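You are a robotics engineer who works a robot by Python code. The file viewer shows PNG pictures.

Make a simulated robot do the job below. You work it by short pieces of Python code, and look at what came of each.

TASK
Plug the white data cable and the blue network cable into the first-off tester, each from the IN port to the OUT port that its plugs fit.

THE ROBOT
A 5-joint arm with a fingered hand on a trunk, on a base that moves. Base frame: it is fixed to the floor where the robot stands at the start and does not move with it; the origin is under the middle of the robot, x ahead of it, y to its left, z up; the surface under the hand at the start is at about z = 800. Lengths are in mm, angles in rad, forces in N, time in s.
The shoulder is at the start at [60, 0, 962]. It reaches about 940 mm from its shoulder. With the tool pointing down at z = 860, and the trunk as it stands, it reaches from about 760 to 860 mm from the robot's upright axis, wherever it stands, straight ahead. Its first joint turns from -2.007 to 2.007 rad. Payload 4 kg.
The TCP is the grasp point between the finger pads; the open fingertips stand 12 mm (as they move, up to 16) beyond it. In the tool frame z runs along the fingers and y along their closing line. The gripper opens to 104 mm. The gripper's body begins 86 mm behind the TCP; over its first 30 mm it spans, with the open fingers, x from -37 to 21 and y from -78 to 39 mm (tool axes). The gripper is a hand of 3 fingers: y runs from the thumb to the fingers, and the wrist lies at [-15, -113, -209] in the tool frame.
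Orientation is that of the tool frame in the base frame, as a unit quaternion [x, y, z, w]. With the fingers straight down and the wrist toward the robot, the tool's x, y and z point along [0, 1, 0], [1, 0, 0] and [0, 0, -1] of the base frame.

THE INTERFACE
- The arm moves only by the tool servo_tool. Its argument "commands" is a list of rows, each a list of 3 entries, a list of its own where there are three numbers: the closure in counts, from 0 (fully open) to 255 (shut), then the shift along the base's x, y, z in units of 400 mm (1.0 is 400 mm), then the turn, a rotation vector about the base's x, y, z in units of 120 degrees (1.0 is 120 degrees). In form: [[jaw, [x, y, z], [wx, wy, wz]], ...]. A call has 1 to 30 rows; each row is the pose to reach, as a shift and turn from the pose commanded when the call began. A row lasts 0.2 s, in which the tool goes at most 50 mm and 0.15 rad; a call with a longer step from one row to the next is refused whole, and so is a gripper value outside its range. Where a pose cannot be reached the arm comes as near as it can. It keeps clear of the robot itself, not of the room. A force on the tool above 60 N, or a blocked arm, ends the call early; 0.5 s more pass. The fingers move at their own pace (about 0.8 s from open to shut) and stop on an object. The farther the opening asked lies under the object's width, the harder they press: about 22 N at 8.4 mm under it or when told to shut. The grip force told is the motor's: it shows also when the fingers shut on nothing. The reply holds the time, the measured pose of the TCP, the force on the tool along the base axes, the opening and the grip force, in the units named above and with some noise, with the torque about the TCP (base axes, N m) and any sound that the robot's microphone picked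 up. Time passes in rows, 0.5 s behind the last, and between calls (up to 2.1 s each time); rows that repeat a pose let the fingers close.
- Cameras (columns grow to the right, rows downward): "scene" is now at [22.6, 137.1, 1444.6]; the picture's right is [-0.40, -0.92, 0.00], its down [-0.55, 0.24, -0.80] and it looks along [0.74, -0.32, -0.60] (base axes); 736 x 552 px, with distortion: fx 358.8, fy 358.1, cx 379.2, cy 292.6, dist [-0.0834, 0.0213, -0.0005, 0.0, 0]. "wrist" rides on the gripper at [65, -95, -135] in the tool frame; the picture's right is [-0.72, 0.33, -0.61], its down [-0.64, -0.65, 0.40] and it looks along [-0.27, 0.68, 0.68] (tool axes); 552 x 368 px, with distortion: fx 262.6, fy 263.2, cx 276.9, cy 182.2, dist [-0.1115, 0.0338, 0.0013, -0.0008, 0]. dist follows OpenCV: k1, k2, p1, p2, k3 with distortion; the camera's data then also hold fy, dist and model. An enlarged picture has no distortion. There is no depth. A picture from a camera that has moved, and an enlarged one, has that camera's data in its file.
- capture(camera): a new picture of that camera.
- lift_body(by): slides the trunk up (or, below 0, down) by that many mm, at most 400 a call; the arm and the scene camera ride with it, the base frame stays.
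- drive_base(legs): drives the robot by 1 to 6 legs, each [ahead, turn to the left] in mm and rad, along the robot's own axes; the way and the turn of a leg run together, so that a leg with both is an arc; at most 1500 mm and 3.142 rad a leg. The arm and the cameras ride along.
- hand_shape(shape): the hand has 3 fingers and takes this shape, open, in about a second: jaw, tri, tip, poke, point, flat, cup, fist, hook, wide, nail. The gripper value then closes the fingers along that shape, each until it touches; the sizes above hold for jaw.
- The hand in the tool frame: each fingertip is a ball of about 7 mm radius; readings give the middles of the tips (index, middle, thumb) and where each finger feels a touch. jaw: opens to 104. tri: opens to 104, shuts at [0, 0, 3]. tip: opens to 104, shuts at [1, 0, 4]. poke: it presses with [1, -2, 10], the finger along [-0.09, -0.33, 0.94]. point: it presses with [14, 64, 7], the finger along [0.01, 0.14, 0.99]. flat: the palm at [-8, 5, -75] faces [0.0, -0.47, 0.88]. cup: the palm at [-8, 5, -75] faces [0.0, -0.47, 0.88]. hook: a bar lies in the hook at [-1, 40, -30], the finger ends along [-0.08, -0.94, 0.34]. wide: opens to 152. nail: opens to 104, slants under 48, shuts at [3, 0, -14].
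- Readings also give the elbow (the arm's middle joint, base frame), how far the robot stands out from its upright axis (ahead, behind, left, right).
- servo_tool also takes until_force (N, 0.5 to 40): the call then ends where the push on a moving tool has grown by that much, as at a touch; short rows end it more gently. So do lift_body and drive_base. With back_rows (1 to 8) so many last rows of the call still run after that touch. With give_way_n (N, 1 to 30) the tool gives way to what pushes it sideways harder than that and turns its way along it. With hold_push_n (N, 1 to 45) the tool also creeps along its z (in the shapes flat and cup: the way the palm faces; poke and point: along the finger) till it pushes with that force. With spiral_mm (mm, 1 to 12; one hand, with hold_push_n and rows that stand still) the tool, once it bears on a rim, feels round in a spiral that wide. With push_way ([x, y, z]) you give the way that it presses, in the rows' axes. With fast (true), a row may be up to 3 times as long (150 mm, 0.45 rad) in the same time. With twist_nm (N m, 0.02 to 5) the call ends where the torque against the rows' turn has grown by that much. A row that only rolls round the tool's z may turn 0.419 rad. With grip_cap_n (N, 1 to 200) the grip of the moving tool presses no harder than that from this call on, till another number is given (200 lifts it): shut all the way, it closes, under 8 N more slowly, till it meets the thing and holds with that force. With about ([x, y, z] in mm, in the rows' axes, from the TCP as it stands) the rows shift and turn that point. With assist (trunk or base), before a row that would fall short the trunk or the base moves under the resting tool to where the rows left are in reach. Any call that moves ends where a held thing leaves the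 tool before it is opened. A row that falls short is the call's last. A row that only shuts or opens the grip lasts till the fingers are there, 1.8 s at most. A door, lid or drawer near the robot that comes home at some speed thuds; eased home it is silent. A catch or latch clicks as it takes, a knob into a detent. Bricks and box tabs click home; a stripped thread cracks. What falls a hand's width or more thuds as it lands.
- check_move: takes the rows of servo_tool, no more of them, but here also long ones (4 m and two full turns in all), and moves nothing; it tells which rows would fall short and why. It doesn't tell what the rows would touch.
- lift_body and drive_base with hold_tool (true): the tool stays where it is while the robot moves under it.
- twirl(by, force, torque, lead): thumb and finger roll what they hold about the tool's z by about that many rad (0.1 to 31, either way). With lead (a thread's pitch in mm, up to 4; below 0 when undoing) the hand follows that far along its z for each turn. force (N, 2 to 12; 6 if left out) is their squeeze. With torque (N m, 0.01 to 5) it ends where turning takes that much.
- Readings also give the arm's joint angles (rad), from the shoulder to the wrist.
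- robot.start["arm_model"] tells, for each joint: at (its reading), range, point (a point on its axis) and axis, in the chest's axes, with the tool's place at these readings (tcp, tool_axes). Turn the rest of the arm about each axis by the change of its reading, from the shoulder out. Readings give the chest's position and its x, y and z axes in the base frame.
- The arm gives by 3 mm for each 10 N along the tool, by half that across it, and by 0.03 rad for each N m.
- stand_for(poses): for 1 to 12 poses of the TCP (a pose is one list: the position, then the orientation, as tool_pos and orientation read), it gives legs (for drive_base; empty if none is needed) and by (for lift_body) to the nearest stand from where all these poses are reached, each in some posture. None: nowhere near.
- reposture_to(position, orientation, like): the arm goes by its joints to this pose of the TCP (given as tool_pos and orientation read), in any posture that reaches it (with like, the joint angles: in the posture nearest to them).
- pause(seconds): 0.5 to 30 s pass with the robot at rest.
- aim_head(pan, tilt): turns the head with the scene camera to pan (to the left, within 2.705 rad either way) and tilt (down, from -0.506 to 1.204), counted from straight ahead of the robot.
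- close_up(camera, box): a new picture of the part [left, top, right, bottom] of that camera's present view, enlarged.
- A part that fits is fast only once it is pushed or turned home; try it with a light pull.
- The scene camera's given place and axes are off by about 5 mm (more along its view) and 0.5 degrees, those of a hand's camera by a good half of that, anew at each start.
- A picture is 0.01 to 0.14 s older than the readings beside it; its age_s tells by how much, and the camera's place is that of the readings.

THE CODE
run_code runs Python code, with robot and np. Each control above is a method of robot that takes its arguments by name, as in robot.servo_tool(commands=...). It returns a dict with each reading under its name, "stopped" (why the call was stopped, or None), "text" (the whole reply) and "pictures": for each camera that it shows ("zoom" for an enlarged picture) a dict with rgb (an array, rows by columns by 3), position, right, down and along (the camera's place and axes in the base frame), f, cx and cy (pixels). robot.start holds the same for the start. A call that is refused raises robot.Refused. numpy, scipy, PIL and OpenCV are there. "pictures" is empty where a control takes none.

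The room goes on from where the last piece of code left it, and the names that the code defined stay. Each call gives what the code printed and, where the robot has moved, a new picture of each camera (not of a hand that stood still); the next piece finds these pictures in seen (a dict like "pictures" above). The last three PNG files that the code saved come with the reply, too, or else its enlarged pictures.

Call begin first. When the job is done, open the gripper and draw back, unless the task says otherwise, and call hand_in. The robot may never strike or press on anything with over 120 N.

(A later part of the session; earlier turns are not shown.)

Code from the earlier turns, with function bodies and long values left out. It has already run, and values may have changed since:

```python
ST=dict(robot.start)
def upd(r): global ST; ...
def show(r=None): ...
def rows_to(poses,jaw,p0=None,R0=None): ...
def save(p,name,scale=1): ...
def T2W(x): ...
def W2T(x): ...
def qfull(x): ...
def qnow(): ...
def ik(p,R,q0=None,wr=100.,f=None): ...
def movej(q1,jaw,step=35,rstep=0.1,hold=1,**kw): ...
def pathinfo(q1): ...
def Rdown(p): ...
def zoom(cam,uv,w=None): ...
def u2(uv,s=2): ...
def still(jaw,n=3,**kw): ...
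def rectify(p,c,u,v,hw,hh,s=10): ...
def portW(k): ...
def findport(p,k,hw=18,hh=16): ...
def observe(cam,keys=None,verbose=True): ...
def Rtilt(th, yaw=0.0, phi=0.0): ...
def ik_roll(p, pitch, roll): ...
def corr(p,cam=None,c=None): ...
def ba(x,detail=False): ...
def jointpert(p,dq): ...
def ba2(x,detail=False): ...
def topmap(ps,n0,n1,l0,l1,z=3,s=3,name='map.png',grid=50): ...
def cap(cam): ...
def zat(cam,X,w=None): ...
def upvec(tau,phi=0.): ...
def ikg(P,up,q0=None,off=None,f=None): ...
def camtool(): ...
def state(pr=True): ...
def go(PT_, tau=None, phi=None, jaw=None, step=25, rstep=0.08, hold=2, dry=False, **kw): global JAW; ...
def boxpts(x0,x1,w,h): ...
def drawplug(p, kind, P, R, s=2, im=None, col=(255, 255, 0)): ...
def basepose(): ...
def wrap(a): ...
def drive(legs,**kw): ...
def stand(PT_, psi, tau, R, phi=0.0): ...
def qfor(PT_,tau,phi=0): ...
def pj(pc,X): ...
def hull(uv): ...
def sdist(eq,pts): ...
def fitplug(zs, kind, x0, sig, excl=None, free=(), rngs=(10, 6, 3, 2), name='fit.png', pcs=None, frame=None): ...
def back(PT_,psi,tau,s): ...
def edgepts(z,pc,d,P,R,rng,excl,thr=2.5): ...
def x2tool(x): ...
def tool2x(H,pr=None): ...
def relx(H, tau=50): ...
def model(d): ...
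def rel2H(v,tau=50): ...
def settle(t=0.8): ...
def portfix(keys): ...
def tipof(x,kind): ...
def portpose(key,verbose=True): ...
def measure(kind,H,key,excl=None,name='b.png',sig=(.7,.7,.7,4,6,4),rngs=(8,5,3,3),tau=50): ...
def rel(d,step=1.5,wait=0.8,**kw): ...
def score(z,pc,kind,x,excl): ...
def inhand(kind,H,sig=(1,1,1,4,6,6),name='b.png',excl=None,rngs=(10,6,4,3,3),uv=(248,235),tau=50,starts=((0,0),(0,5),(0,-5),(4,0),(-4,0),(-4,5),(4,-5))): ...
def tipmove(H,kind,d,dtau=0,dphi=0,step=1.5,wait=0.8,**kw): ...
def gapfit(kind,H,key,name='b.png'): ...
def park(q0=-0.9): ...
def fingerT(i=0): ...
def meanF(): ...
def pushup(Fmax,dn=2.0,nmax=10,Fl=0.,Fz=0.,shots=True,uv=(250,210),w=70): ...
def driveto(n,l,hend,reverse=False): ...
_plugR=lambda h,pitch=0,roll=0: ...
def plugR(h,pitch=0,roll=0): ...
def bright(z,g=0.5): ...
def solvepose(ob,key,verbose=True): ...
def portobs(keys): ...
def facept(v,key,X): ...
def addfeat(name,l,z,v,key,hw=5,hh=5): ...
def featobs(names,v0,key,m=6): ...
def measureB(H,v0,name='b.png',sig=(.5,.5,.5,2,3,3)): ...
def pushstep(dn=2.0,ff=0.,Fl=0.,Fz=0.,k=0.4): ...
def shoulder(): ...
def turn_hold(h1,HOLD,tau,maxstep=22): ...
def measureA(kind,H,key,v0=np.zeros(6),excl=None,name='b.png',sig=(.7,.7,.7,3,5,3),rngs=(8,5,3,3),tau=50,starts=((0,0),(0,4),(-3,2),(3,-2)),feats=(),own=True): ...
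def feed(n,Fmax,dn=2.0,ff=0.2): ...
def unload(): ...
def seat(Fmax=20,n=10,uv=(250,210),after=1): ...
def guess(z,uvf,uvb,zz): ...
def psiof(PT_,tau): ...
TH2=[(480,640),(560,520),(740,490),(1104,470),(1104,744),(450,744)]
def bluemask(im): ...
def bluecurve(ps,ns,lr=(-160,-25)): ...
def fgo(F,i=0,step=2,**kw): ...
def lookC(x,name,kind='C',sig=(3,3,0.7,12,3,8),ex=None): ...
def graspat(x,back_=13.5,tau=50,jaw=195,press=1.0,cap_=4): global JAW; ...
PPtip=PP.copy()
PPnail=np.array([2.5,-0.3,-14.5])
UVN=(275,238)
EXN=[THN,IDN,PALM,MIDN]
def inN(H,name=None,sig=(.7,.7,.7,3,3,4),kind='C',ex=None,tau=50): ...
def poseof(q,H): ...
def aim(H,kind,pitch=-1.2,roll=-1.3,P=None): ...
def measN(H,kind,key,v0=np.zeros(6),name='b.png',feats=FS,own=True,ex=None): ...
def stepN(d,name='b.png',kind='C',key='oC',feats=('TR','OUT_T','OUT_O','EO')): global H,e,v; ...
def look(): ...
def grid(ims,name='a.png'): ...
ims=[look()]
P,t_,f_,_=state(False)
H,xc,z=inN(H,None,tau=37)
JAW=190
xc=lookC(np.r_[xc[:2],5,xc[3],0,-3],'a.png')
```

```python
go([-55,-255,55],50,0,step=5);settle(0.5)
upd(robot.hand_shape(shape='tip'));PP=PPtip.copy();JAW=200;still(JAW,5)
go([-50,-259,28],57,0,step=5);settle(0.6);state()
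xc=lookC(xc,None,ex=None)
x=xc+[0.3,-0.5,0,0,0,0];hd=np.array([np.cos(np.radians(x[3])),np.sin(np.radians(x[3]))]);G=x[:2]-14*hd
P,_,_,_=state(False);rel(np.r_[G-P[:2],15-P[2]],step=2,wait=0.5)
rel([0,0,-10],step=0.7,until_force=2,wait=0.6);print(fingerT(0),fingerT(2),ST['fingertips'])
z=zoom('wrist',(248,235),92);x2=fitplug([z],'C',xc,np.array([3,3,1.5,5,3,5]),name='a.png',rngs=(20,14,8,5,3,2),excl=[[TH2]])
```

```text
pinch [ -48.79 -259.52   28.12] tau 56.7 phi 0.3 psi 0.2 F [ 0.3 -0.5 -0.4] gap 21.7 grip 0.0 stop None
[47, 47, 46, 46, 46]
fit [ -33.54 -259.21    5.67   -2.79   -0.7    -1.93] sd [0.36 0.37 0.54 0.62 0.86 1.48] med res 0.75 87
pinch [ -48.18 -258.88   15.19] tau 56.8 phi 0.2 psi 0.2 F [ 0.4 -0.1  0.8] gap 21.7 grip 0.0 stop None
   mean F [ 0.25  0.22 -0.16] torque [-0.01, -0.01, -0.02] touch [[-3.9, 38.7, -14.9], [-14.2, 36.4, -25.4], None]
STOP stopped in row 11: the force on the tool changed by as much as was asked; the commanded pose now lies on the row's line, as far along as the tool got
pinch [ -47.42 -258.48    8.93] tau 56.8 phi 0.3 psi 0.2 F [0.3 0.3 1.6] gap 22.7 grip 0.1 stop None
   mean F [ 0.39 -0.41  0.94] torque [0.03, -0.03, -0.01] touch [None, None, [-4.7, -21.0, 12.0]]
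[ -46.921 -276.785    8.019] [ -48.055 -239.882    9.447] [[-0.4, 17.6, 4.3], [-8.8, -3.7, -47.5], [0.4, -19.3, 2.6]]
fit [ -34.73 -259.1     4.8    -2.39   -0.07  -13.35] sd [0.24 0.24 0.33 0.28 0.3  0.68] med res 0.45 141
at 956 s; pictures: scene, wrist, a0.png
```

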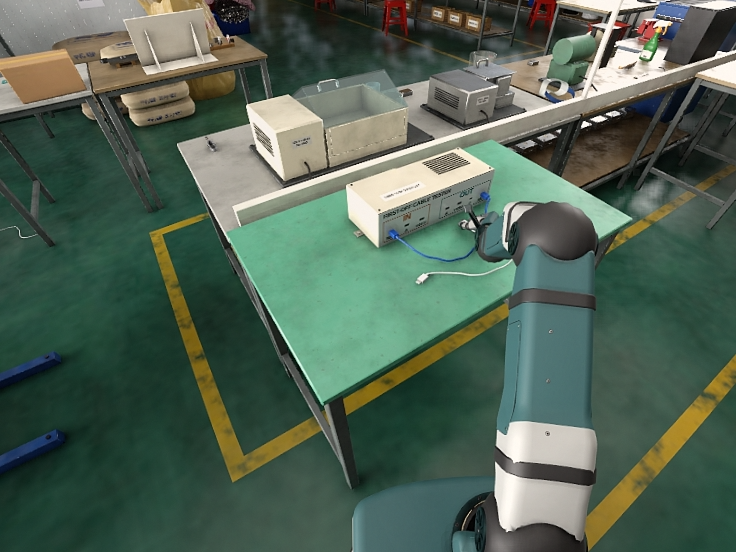

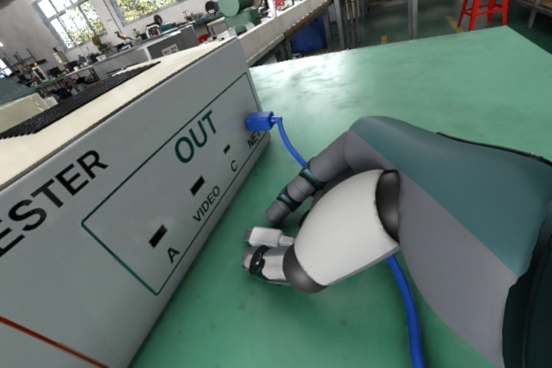

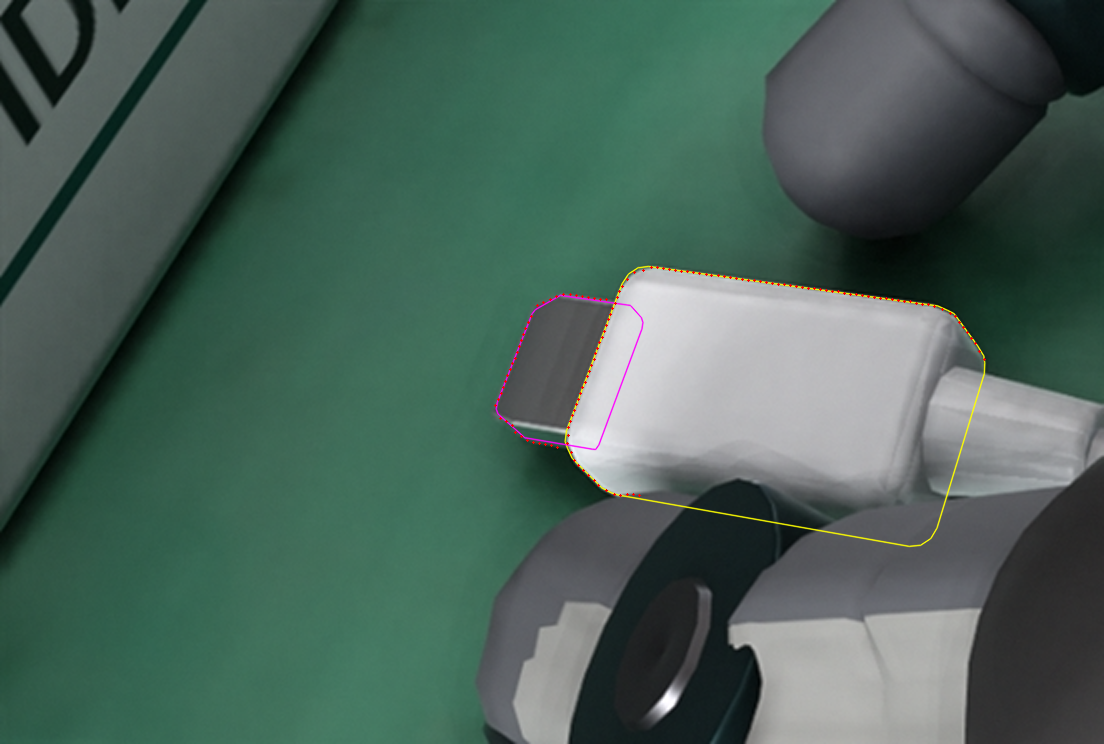

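```python
P,_,_,_=state(False);go(P+[-1,-0.3,3],66,0,step=1.5);settle(0.5);state();print(meanF())
rel([0,0,-8],step=0.7,until_force=2,wait=0.6);print(fingerT(0),fingerT(2))
rel([0,0,-0.7],step=0.7,wait=0.6);print(fingerT(0),fingerT(2))
z=zoom('wrist',(248,235),92);x2=fitplug([z],'C',x2,np.array([3,3,1.5,5,3,5]),name='a.png',rngs=(20,14,8,5,3,2),excl=[[TH2]])
```

```text
pinch [ -49.52 -258.68   12.96] tau 66.1 phi -0.0 psi -2.4 F [ 0.8 -0.4  0.8] gap 22.7 grip 0.0 stop None
[ 0.467 -0.489  0.99 ]
STOP stopped in row 7: the force on the tool changed by as much as was asked; the commanded pose now lies on the row's line, as far along as the tool got
pinch [ -47.52 -256.4     9.21] tau 66.0 phi 0.1 psi -2.3 F [ 1.  -0.7  1.6] gap 22.7 grip 0.1 stop None
   mean F [ 0.46 -0.24  0.6 ] torque [-0.01, 0.02, 0.01] touch [None, None, [-4.7, -21.0, 12.0]]
[ -47.69  -274.707    8.318] [ -47.412 -237.786    9.702]
pinch [ -47.49 -256.25    9.19] tau 66.0 phi 0.1 psi -2.3 F [ 1.1 -0.6  0.7] gap 22.7 grip 0.0 stop None
   mean F [ 0.06 -0.7   1.43] torque [-0.01, 0.03, -0.01] touch [None, None, [-4.7, -21.0, 12.0]]
[ -47.651 -274.558    8.293] [ -47.38  -237.637    9.676]
fit [ -33.34 -257.14    5.31   -2.7    -0.28  -13.49] sd [0.33 0.3  0.35 0.27 0.24 0.57] med res 0.44 131
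at 962 s; pictures: scene, wrist, a0.png
```

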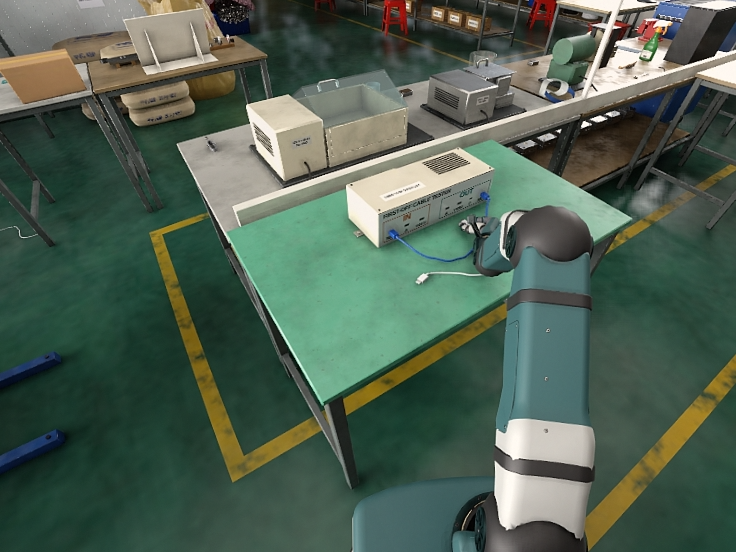

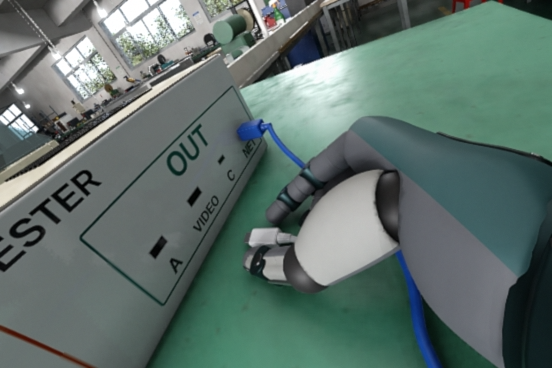

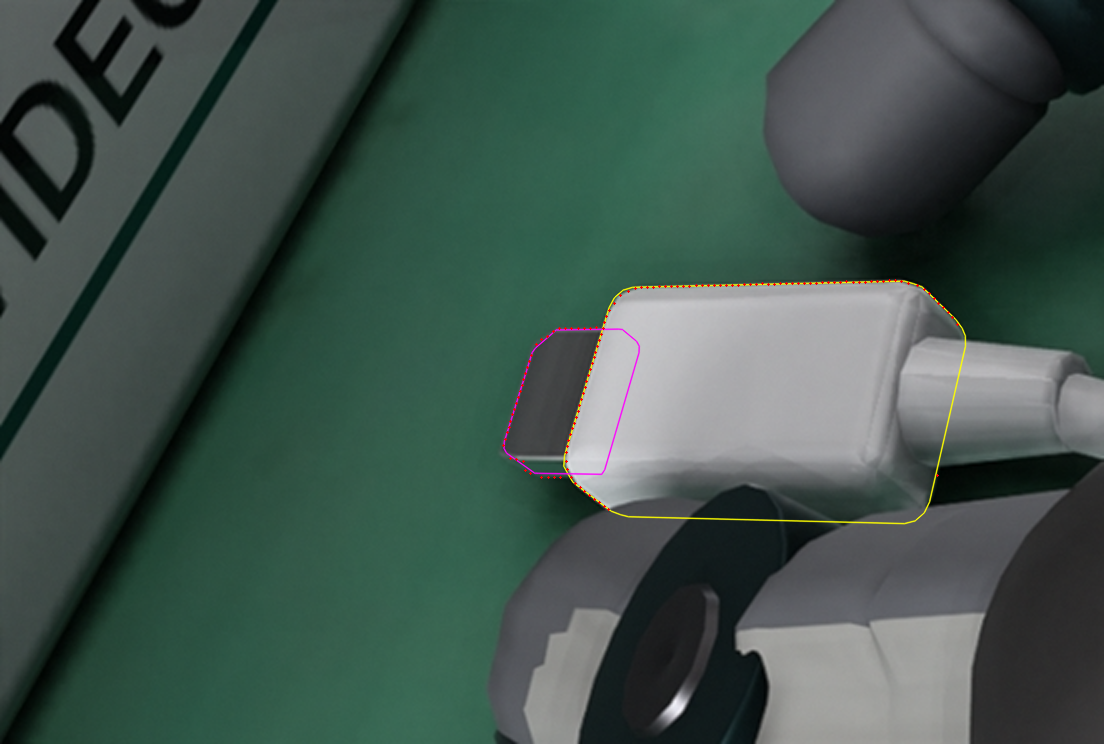

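```python
rel([0,-0.3,-1.3],step=0.7,wait=0.6);print(fingerT(0),fingerT(2))
JAW=255;still(255,8,grip_cap_n=3);settle(0.5);state();print(ST['fingertips'],ST['touch'],meanF())
TH3=[(530,470),(570,430),(640,385),(720,372),(770,340),(830,350),(880,378),(1104,355),(1104,744),(500,744)]
ID3=[(690,150),(740,60),(1020,130),(950,285),(830,300),(740,280),(700,230)]
def inT(H,name=None,sig=(.7,.7,.7,3,3,4),kind='C',ex=None,tau=66,rngs=(8,5,3,3)):
    return inhand(kind,H,sig=sig,tau=tau,excl=ex or [TH3,ID3],uv=(248,235),name=name,rngs=rngs,starts=((0,0),(0,3),(3,0),(-3,0),(0,-3)))
H=rel2H([14.2,0.5,-3.8,0,0,-9],66)
H,xc,z=inT(H,'a.png',sig=(2,2,2,6,4,8),rngs=(16,10,6,4,3,3))
rel([0,0,6],step=1.5);H,xc,z=inT(H,None)
still(255,5,grip_cap_n=10);settle(3);state();print(ST['fingertips'],ST['touch'])
H,xc,z=inT(H,'b.png')
```

```text
pinch [ -48.69 -259.52   10.61] tau 66.0 phi 0.1 psi -2.4 F [-0.3 -2.3  3.4] gap 22.8 grip 0.1 stop None
   mean F [ 1.14 -0.5   2.71] torque [-0.01, 0.12, 0.08] touch [None, None, [-4.7, -21.0, 12.0]]
[ -48.876 -277.826    9.729] [ -48.564 -240.904   11.077]
pinch [ -48.81 -259.5    10.27] tau 66.1 phi 0.0 psi -2.4 F [ 0.1 -2.1  2.8] gap 4.4 grip 2.6 stop None
[[1.6, 10.2, 5.0], [-8.2, -3.2, -51.6], [0.7, -12.3, 2.9]] [[0.8, 5.6, 5.0], None, [-1.3, -6.8, 3.7]] [ 0.04  -1.402  2.71 ]
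fit [ -34.25 -259.67    7.1    -2.62   -0.19   -9.42] sd [0.33 0.3  0.34 0.31 0.31 0.65] med res 0.3 90
in hand [14.58  0.4  -3.23 -0.21 -0.29 -9.28] scores [76, 76, 76, 75, 75]
pinch [ -47.54 -258.42   15.21] tau 66.2 phi 0.0 psi -2.4 F [-0.2 -0.5  0.1] gap 4.1 grip 3.2 stop None
   mean F [-0.01 -0.13 -0.06] torque [0.0, -0.02, 0.0] touch [[-1.3, 5.9, 4.9], None, [-2.1, -6.4, 5.5]]
in hand [ 14.28   0.69  -3.8    0.93   0.17 -14.93] scores [72, 71, 71, 70, 69]
pinch [ -47.51 -258.22   15.79] tau 66.2 phi 0.0 psi -2.4 F [-0.1 -0.5  2.3] gap 0.1 grip 9.7 stop None
[[1.2, 5.4, 3.9], [-9.0, -2.4, -58.1], [2.1, -0.7, 3.1]] [None, None, [-3.5, -5.2, 10.9]]
fit [ -33.3  -257.8    11.64   -0.16    0.94  -19.34] sd [0.13 0.14 0.15 0.71 0.76 1.12] med res 1.83 28
in hand [ 14.17   1.01  -4.19   2.11   0.68 -18.95] scores [13, 12, 12, 11, 11]
at 973 s; pictures: scene, wrist, a0.png, b0.png
```

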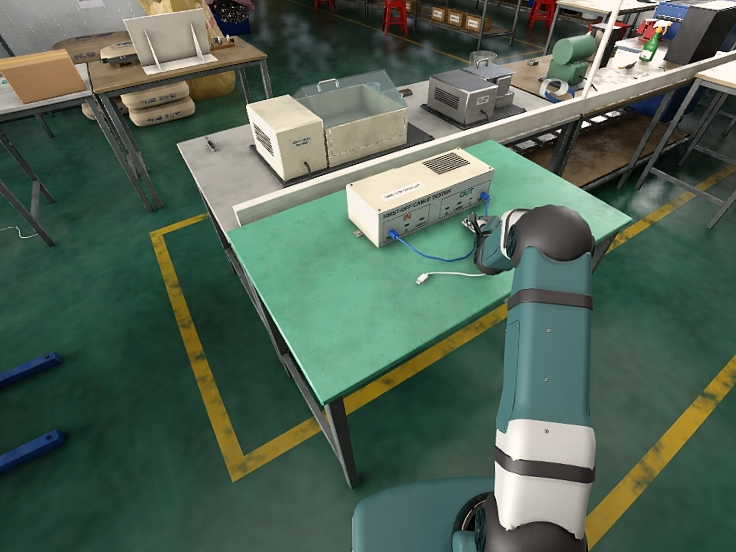

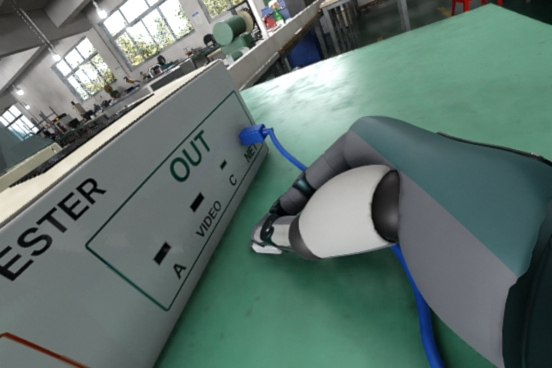

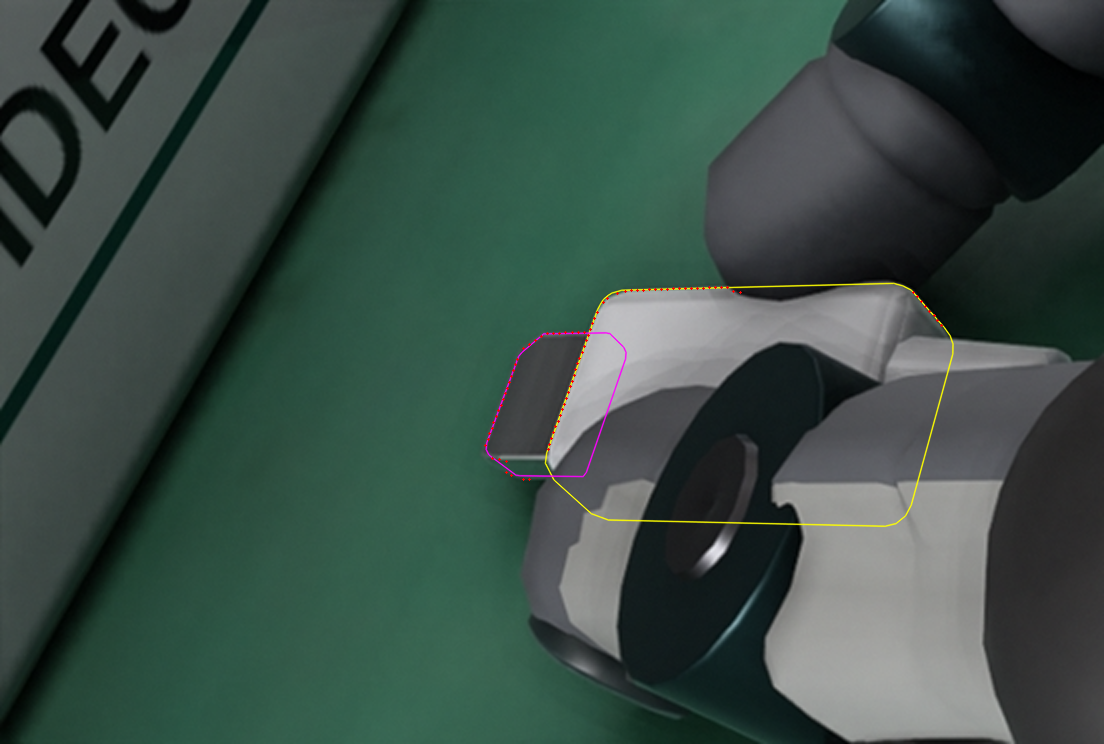

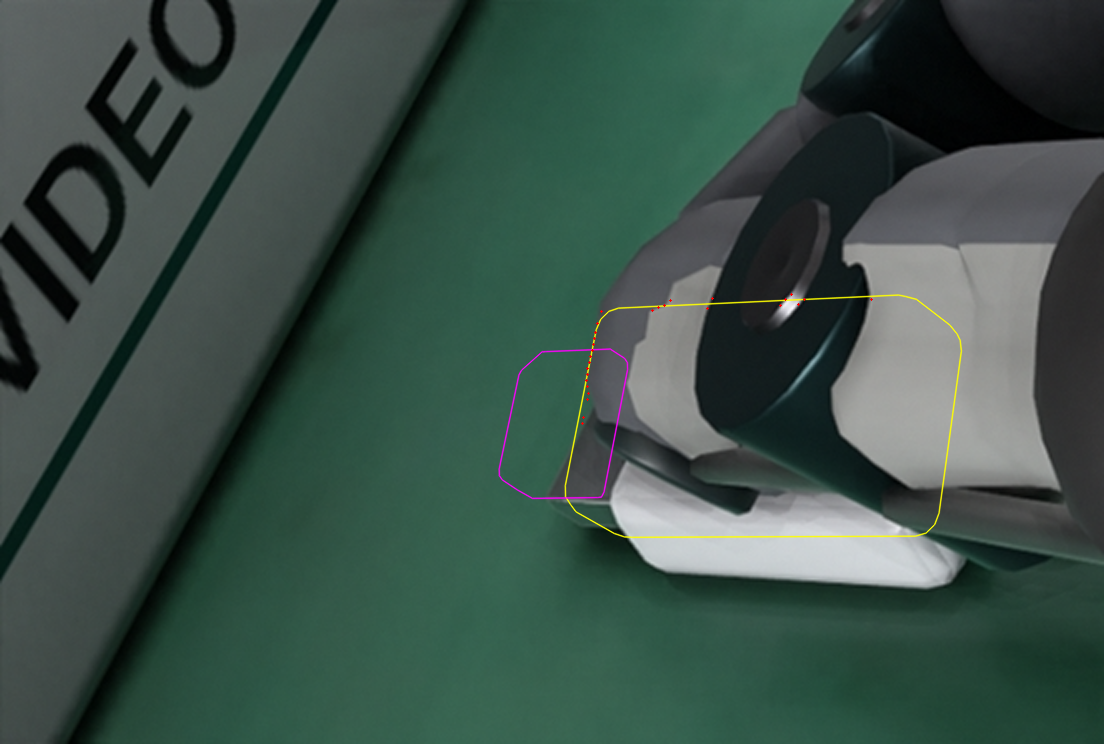

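```python
rel([0,0,6],step=2,wait=0);JAW=195;still(JAW,4,grip_cap_n=4)
go([-70,-270,70],50,0,step=8);go([-150,-420,120],50,0,step=20);settle();state()
s=zat('scene',T2W([-130,-190,5]),200);topmap([s],-310,20,-480,70,z=3,s=2,name='b.png');save(s,'a.png',1.5)
```

```text
STOP stopped in row 4: the held thing left the tool; the commanded pose is now the measured one
pinch [ -48.45 -258.92   16.23] tau 66.2 phi -0.0 psi -2.5 F [ 0.6 -1.1 -0.3] gap 0.1 grip 9.5 stop stopped in row 4: the held thing left the tool; the commanded pose is now the measured one
   >> stopped in row 4: the held thing left the tool; the commanded pose is now the measured one
pinch [-150.14 -420.02  119.51] tau 49.9 phi -0.0 psi -10.7 F [ 0.6  0.6 -0.2] gap 25.2 grip 0.0 stop None
at 981 s; pictures: scene, wrist, b.png, a.png
```

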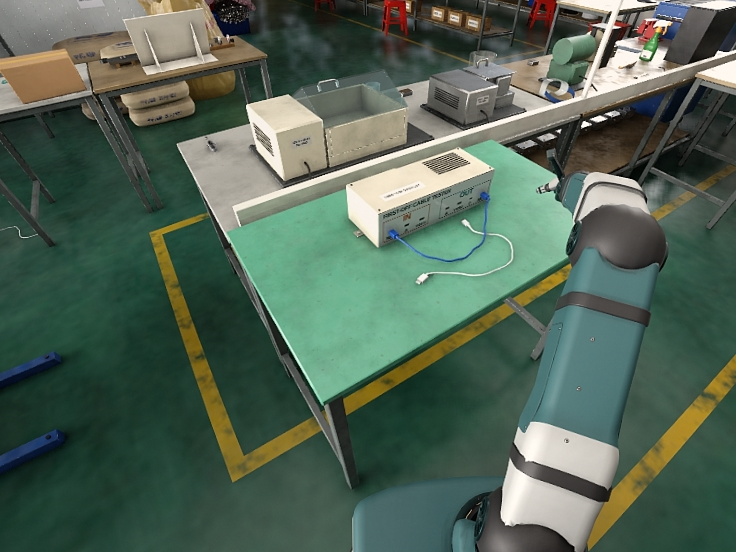

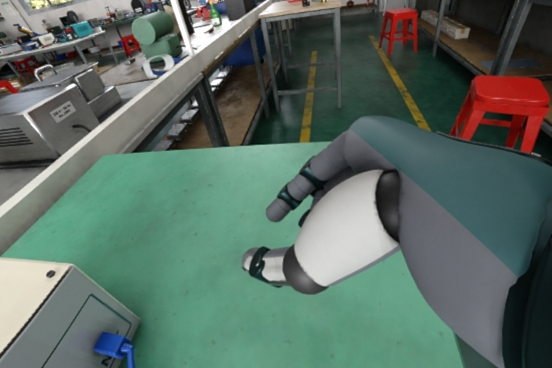

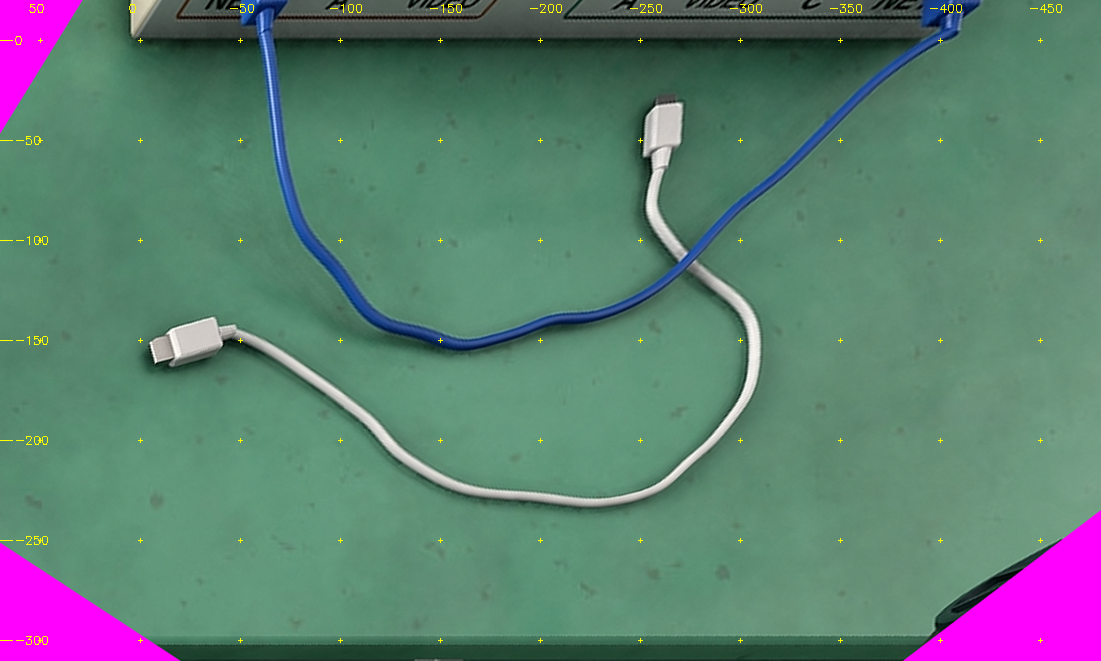

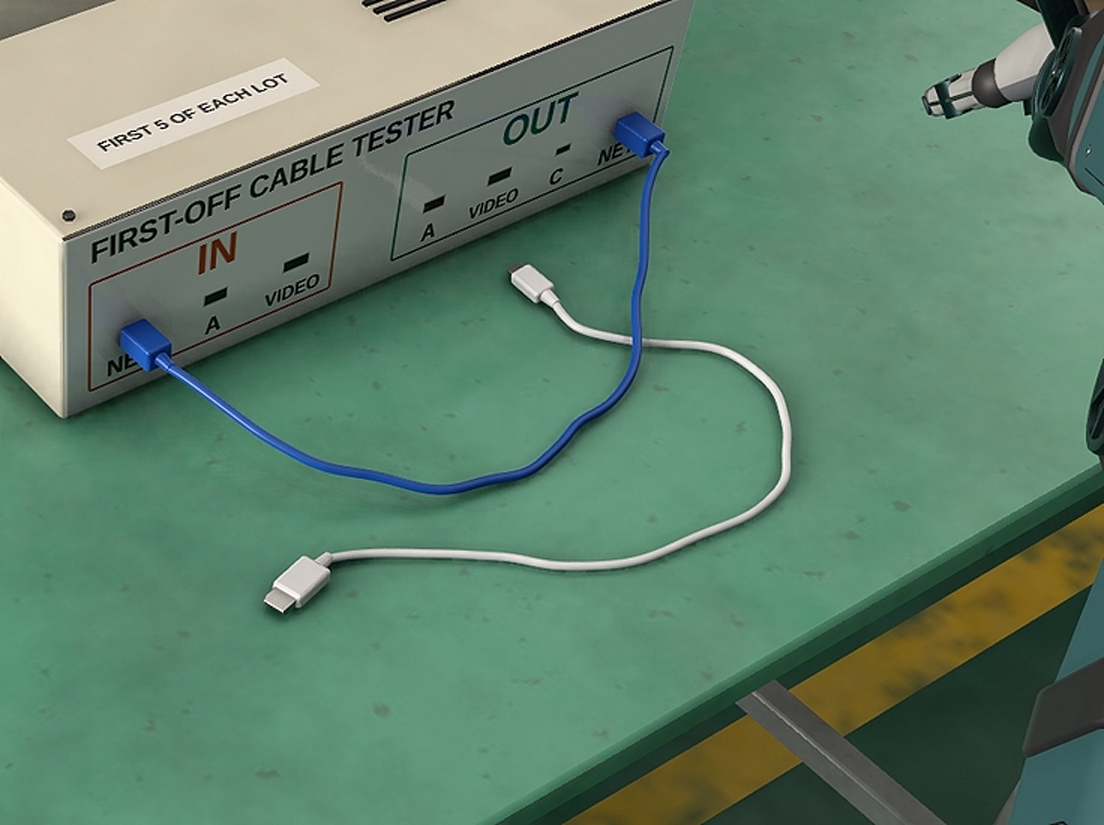

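```python
upd(robot.hand_shape(shape='nail'));PP=PPnail.copy();JAW=205;still(JAW,5)
go([-140,-305,70],15,0,step=15);go([-140,-305,32],15,0,step=8);settle();state()
z=zat('wrist',T2W([-135,-300,2]),184);topmap([z],-180,-80,-350,-250,z=2,s=7,name='a.png',grid=10)
```

```text
pinch [-138.9  -304.56   31.52] tau 15.2 phi 0.3 psi 22.7 F [-1.1 -0.8 -0.2] gap 19.9 grip 0.0 stop None
at 990 s; pictures: scene, wrist, a.png
```

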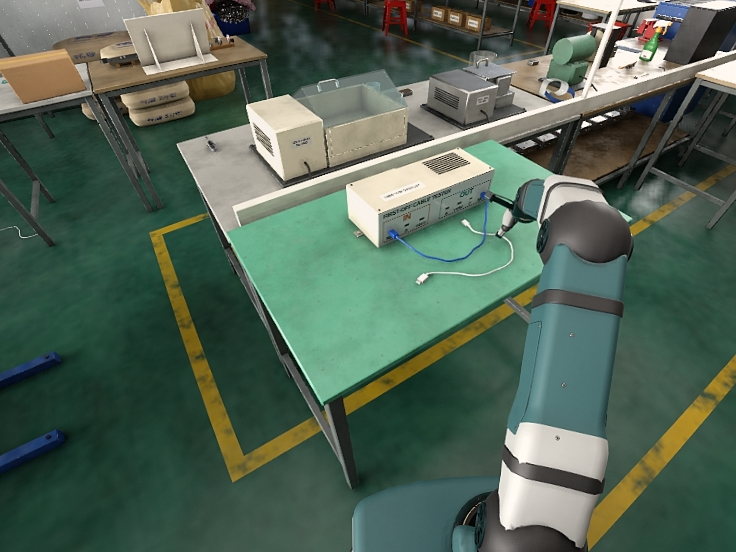

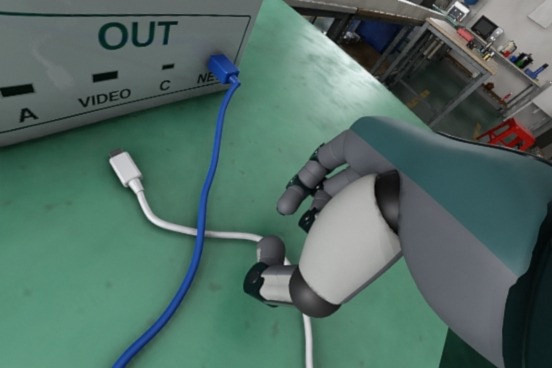

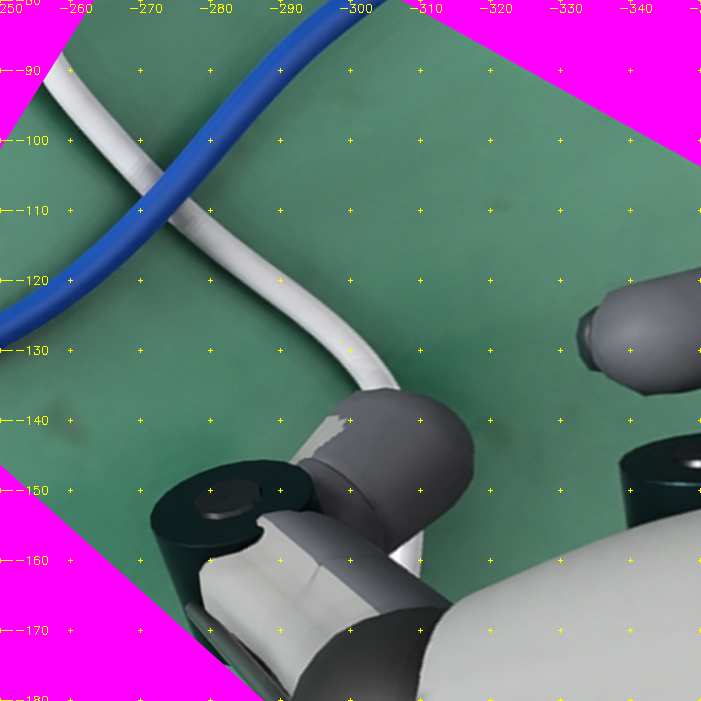

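```python
go([-139,-305.5,14],15,0,step=3);settle(0.4);rel([0,0,-10],step=0.7,until_force=2,wait=0.5);rel([0,0,-0.7],step=0.7,wait=0.5)
JAW=255;still(255,8,grip_cap_n=5);settle(0.5);state();print(ST['fingertips'],ST['touch'])
ims=[zoom('wrist',UVN,92)['rgb'][:368]]
rel([0,0,5],step=1.5,wait=0.3)
r=rel([-35,-20,0],step=3,wait=0.5,until_force=3);ims.append(cap('wrist')['rgb']);grid(ims)
s=zat('scene',T2W([-130,-190,5]),200);topmap([s],-310,20,-480,70,z=3,s=2,name='b.png')
```

```text
Traceback (most recent call last):
  File "code147", line 1, in <module>
    go([-139,-305.5,14],15,0,step=3);settle(0.4);rel([0,0,-10],step=0.7,until_force=2,wait=0.5);rel([0,0,-0.7],step=0.7,wait=0.5)
                                     ~~~~~~^^^^^
  File "code45", line 3, in settle
    return upd(robot.pause(seconds=t))
               ~~~~~~~~~~~^^^^^^^^^^^
Refused: 0.4 is not a number from 0.5 to 30
at 992 s; pictures: scene, wrist
```

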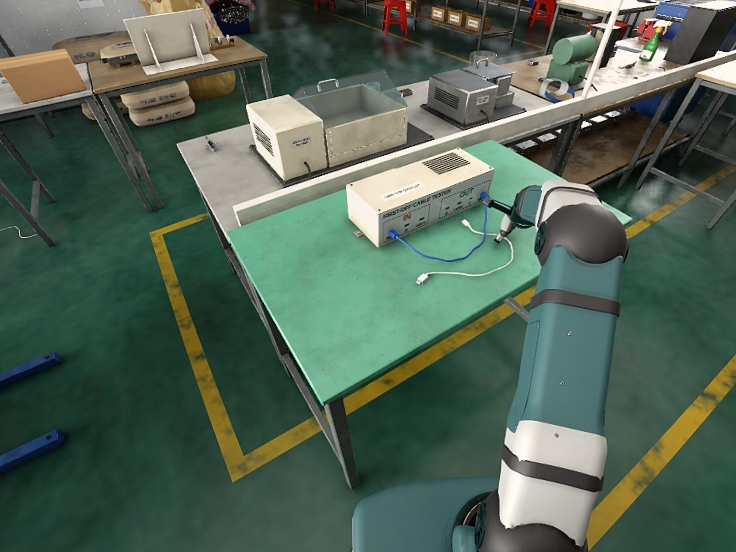

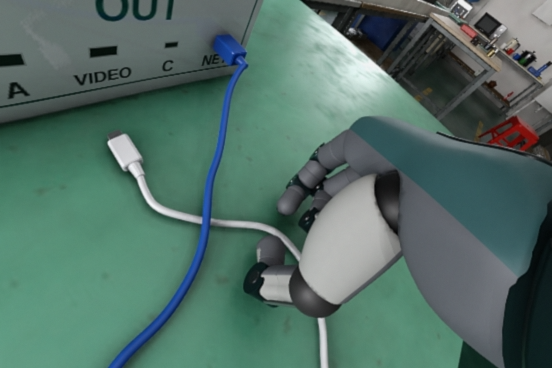

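```python
def settle(t=0.8): return upd(robot.pause(seconds=max(t,0.5)))
rel([0,0,-10],step=0.7,until_force=2,wait=0.5);rel([0,0,-0.7],step=0.7,wait=0.5)
JAW=255;still(255,8,grip_cap_n=5);settle(0.5);state();print(ST['fingertips'],ST['touch'])
ims=[zoom('wrist',UVN,92)['rgb'][:368]]
rel([0,0,5],step=1.5,wait=0.5)
r=rel([-35,-20,0],step=3,wait=0.5,until_force=3);ims.append(cap('wrist')['rgb']);grid(ims)
s=zat('scene',T2W([-130,-190,5]),200);topmap([s],-310,20,-480,70,z=3,s=2,name='b.png')
```

```text
STOP stopped in row 13: the force on the tool changed by as much as was asked; the commanded pose now lies on the row's line, as far along as the tool got
pinch [-138.78 -304.79    8.85] tau 15.0 phi -0.3 psi 22.8 F [-0.4 -0.3  0.7] gap 19.8 grip 0.1 stop None
   mean F [-0.11  0.14  0.34] torque [0.0, -0.01, 0.0] touch [None, None, [-2.3, -20.1, -6.8]]
pinch [-138.81 -304.74    8.58] tau 15.0 phi -0.3 psi 22.8 F [1.2 0.3 2.7] gap 20.6 grip 0.0 stop None
   mean F [ 0.1  -0.27  2.28] torque [-0.02, 0.03, 0.03] touch [[-2.0, 17.5, -8.4], None, [-2.2, -19.5, -8.0]]
pinch [-139.   -304.81    8.77] tau 15.0 phi -0.3 psi 22.8 F [0.2 0.6 2.8] gap 0.1 grip 5.4 stop None
[[4.2, 3.9, -12.7], [-7.6, -2.8, -58.1], [4.0, -10.1, -14.8]] [None, None, [-1.2, -3.4, -6.9]]
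pinch [-138.72 -303.89   13.35] tau 15.0 phi -0.3 psi 22.8 F [ 0.2 -1.1 -0.2] gap 0.1 grip 3.0 stop None
   mean F [-0.01 -0.58  0.15] torque [-0.01, 0.01, 0.0] touch [None, None, [-1.2, -3.4, -6.9]]
pinch [-173.82 -325.13   12.98] tau 14.7 phi -0.1 psi 20.1 F [ 0.2 -0.  -0.4] gap 0.1 grip 3.0 stop None
   mean F [ 0.2  -0.01  0.04] torque [-0.01, -0.03, 0.01] touch [None, None, [-1.2, -3.4, -6.9]]
at 1005 s; pictures: scene, wrist, a.png, b.png
```

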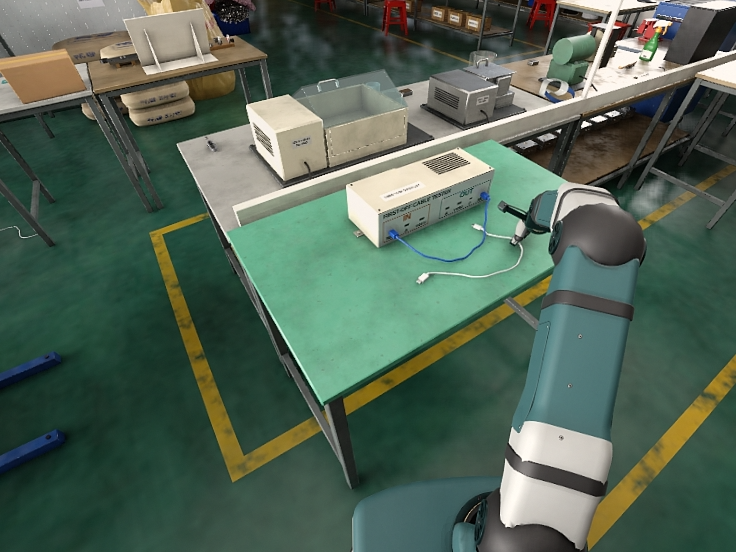

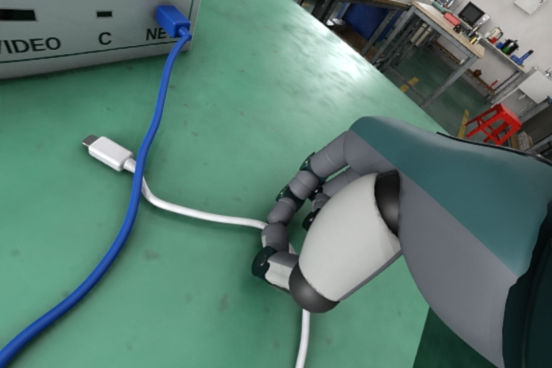

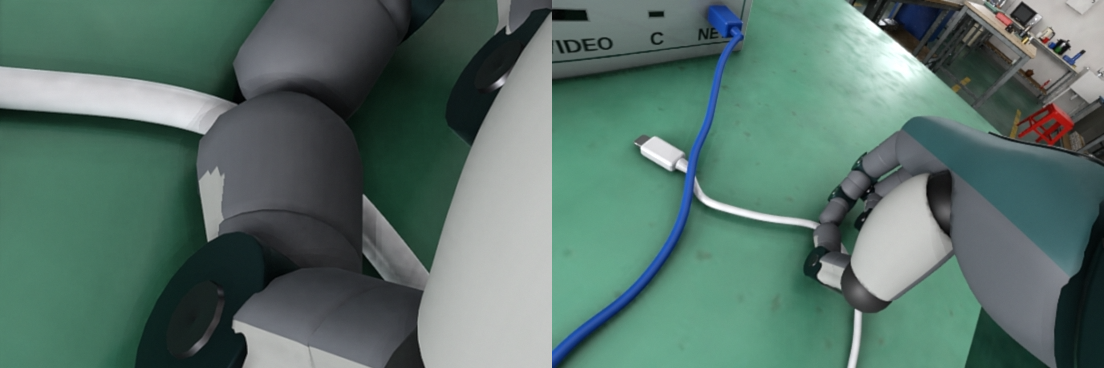

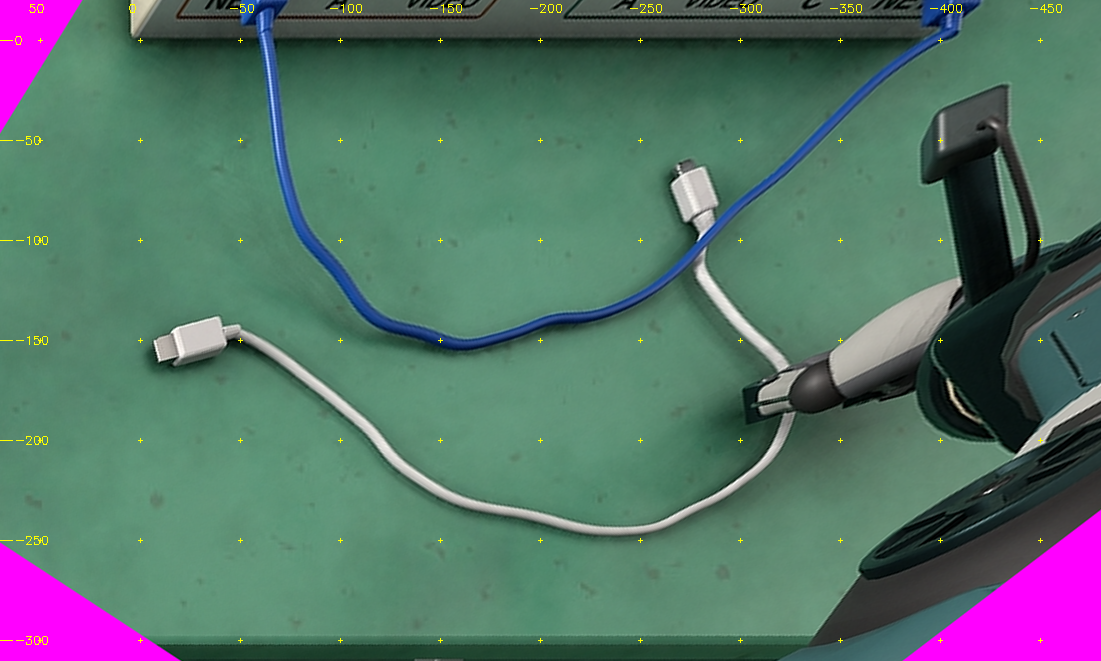

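```python
r=rel([-30,-12,0],step=2.5,wait=0.5,until_force=3);ims=[cap('wrist')['rgb']]
r=rel([-28,-10,0],step=2.5,wait=0.5,until_force=3);ims.append(cap('wrist')['rgb']);grid(ims)
s=zat('scene',T2W([-130,-190,5]),200);topmap([s],-310,20,-480,70,z=3,s=2,name='b.png')
```

```text
pinch [-203.79 -337.44   12.08] tau 14.8 phi -0.1 psi 17.5 F [-0.7 -0.6 -0.2] gap 0.1 grip 3.3 stop None
   mean F [ 0.11 -0.27  0.1 ] torque [-0.02, 0.03, 0.0] touch [None, None, [-1.2, -3.4, -6.9]]
pinch [-233.2  -347.41   13.63] tau 14.9 phi -0.1 psi 15.0 F [-1.4 -0.3  0.5] gap 0.1 grip 2.7 stop None
   mean F [0.46 0.3  0.16] torque [-0.01, 0.02, 0.0] touch [None, None, [-1.2, -3.4, -6.9]]
at 1012 s; pictures: scene, wrist, a.png, b.png
```

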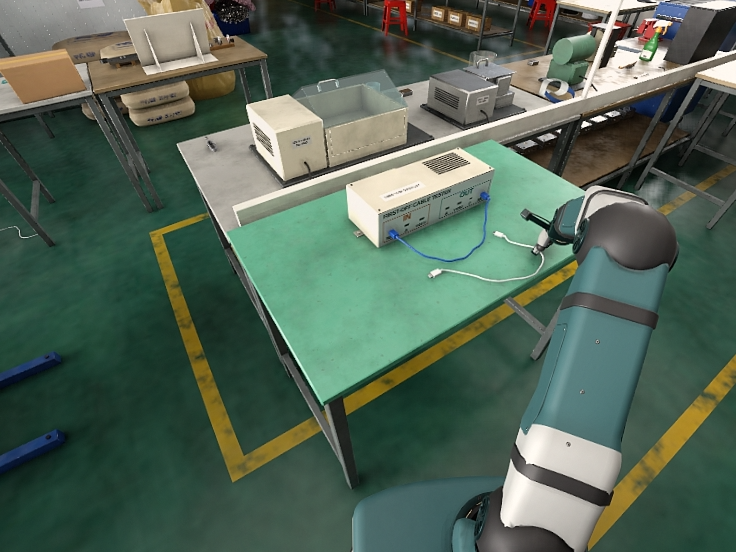

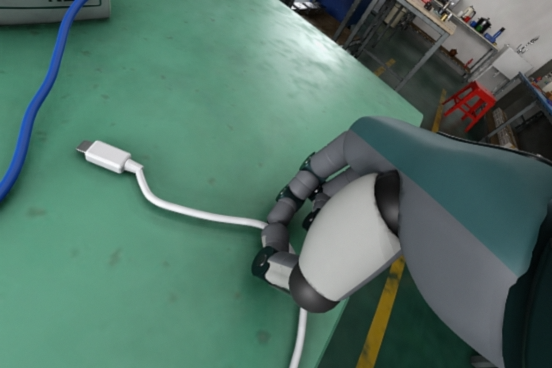

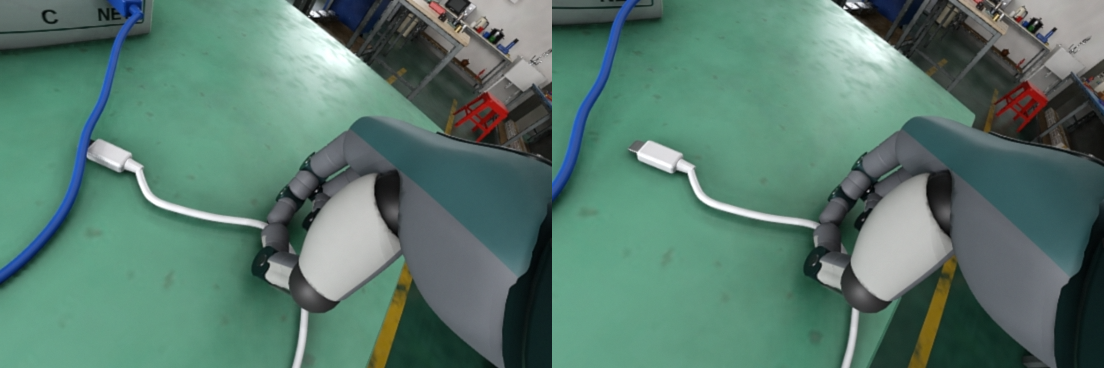

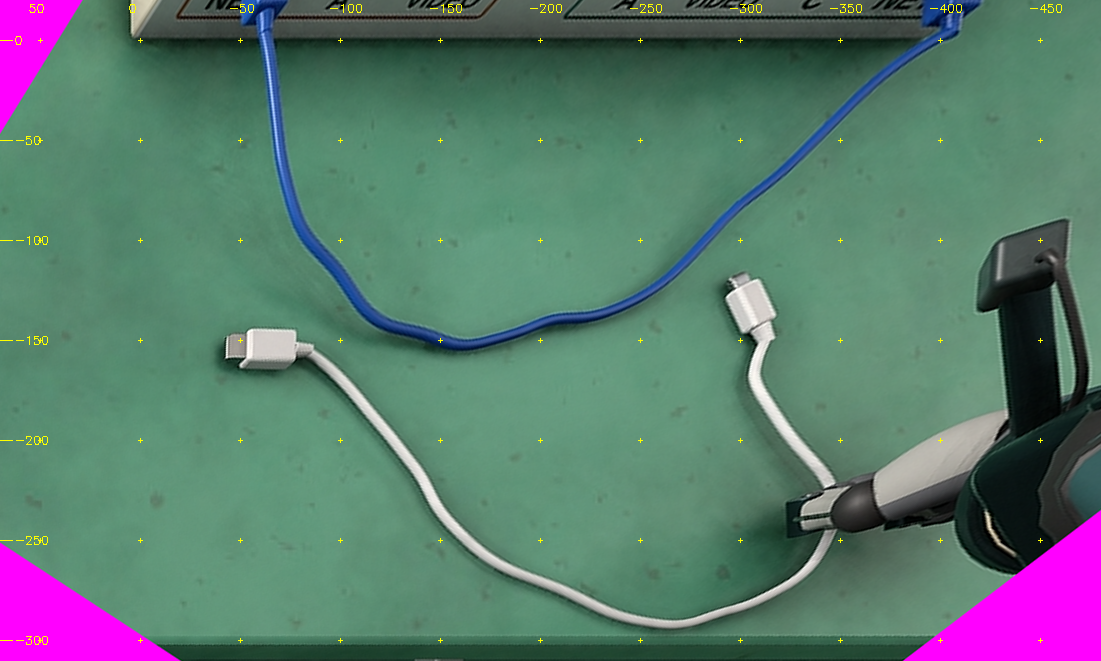

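```python
rel([0,0,-3],step=1.5,wait=0);JAW=200;still(JAW,4);rel([0,0,22],step=4,wait=0)
go([-140,-308,28],15,0,step=10);settle();state()
xc=lookC(np.array([-124,-302,4.5,20,0,0]),'a.png')
```

```text
pinch [-231.46 -346.33   11.15] tau 14.8 phi -0.1 psi 15.1 F [-0.4  0.6  0.9] gap 0.1 grip 2.6 stop None
pinch [-233.06 -348.21   31.32] tau 14.9 phi -0.1 psi 15.0 F [ 0.3  0.1 -1. ] gap 22.1 grip 0.0 stop None
pinch [-139.63 -307.17   27.94] tau 14.9 phi -0.4 psi 22.7 F [-0.1  0.  -0.6] gap 22.1 grip 0.1 stop None
[143, 143, 143, 143, 143]
fit [-122.11 -299.16    4.2    29.13    1.66   -7.96] sd [0.06 0.15 0.27 0.47 0.79 1.07] med res 0.41 165
at 1020 s; pictures: scene, wrist, a0.png
```

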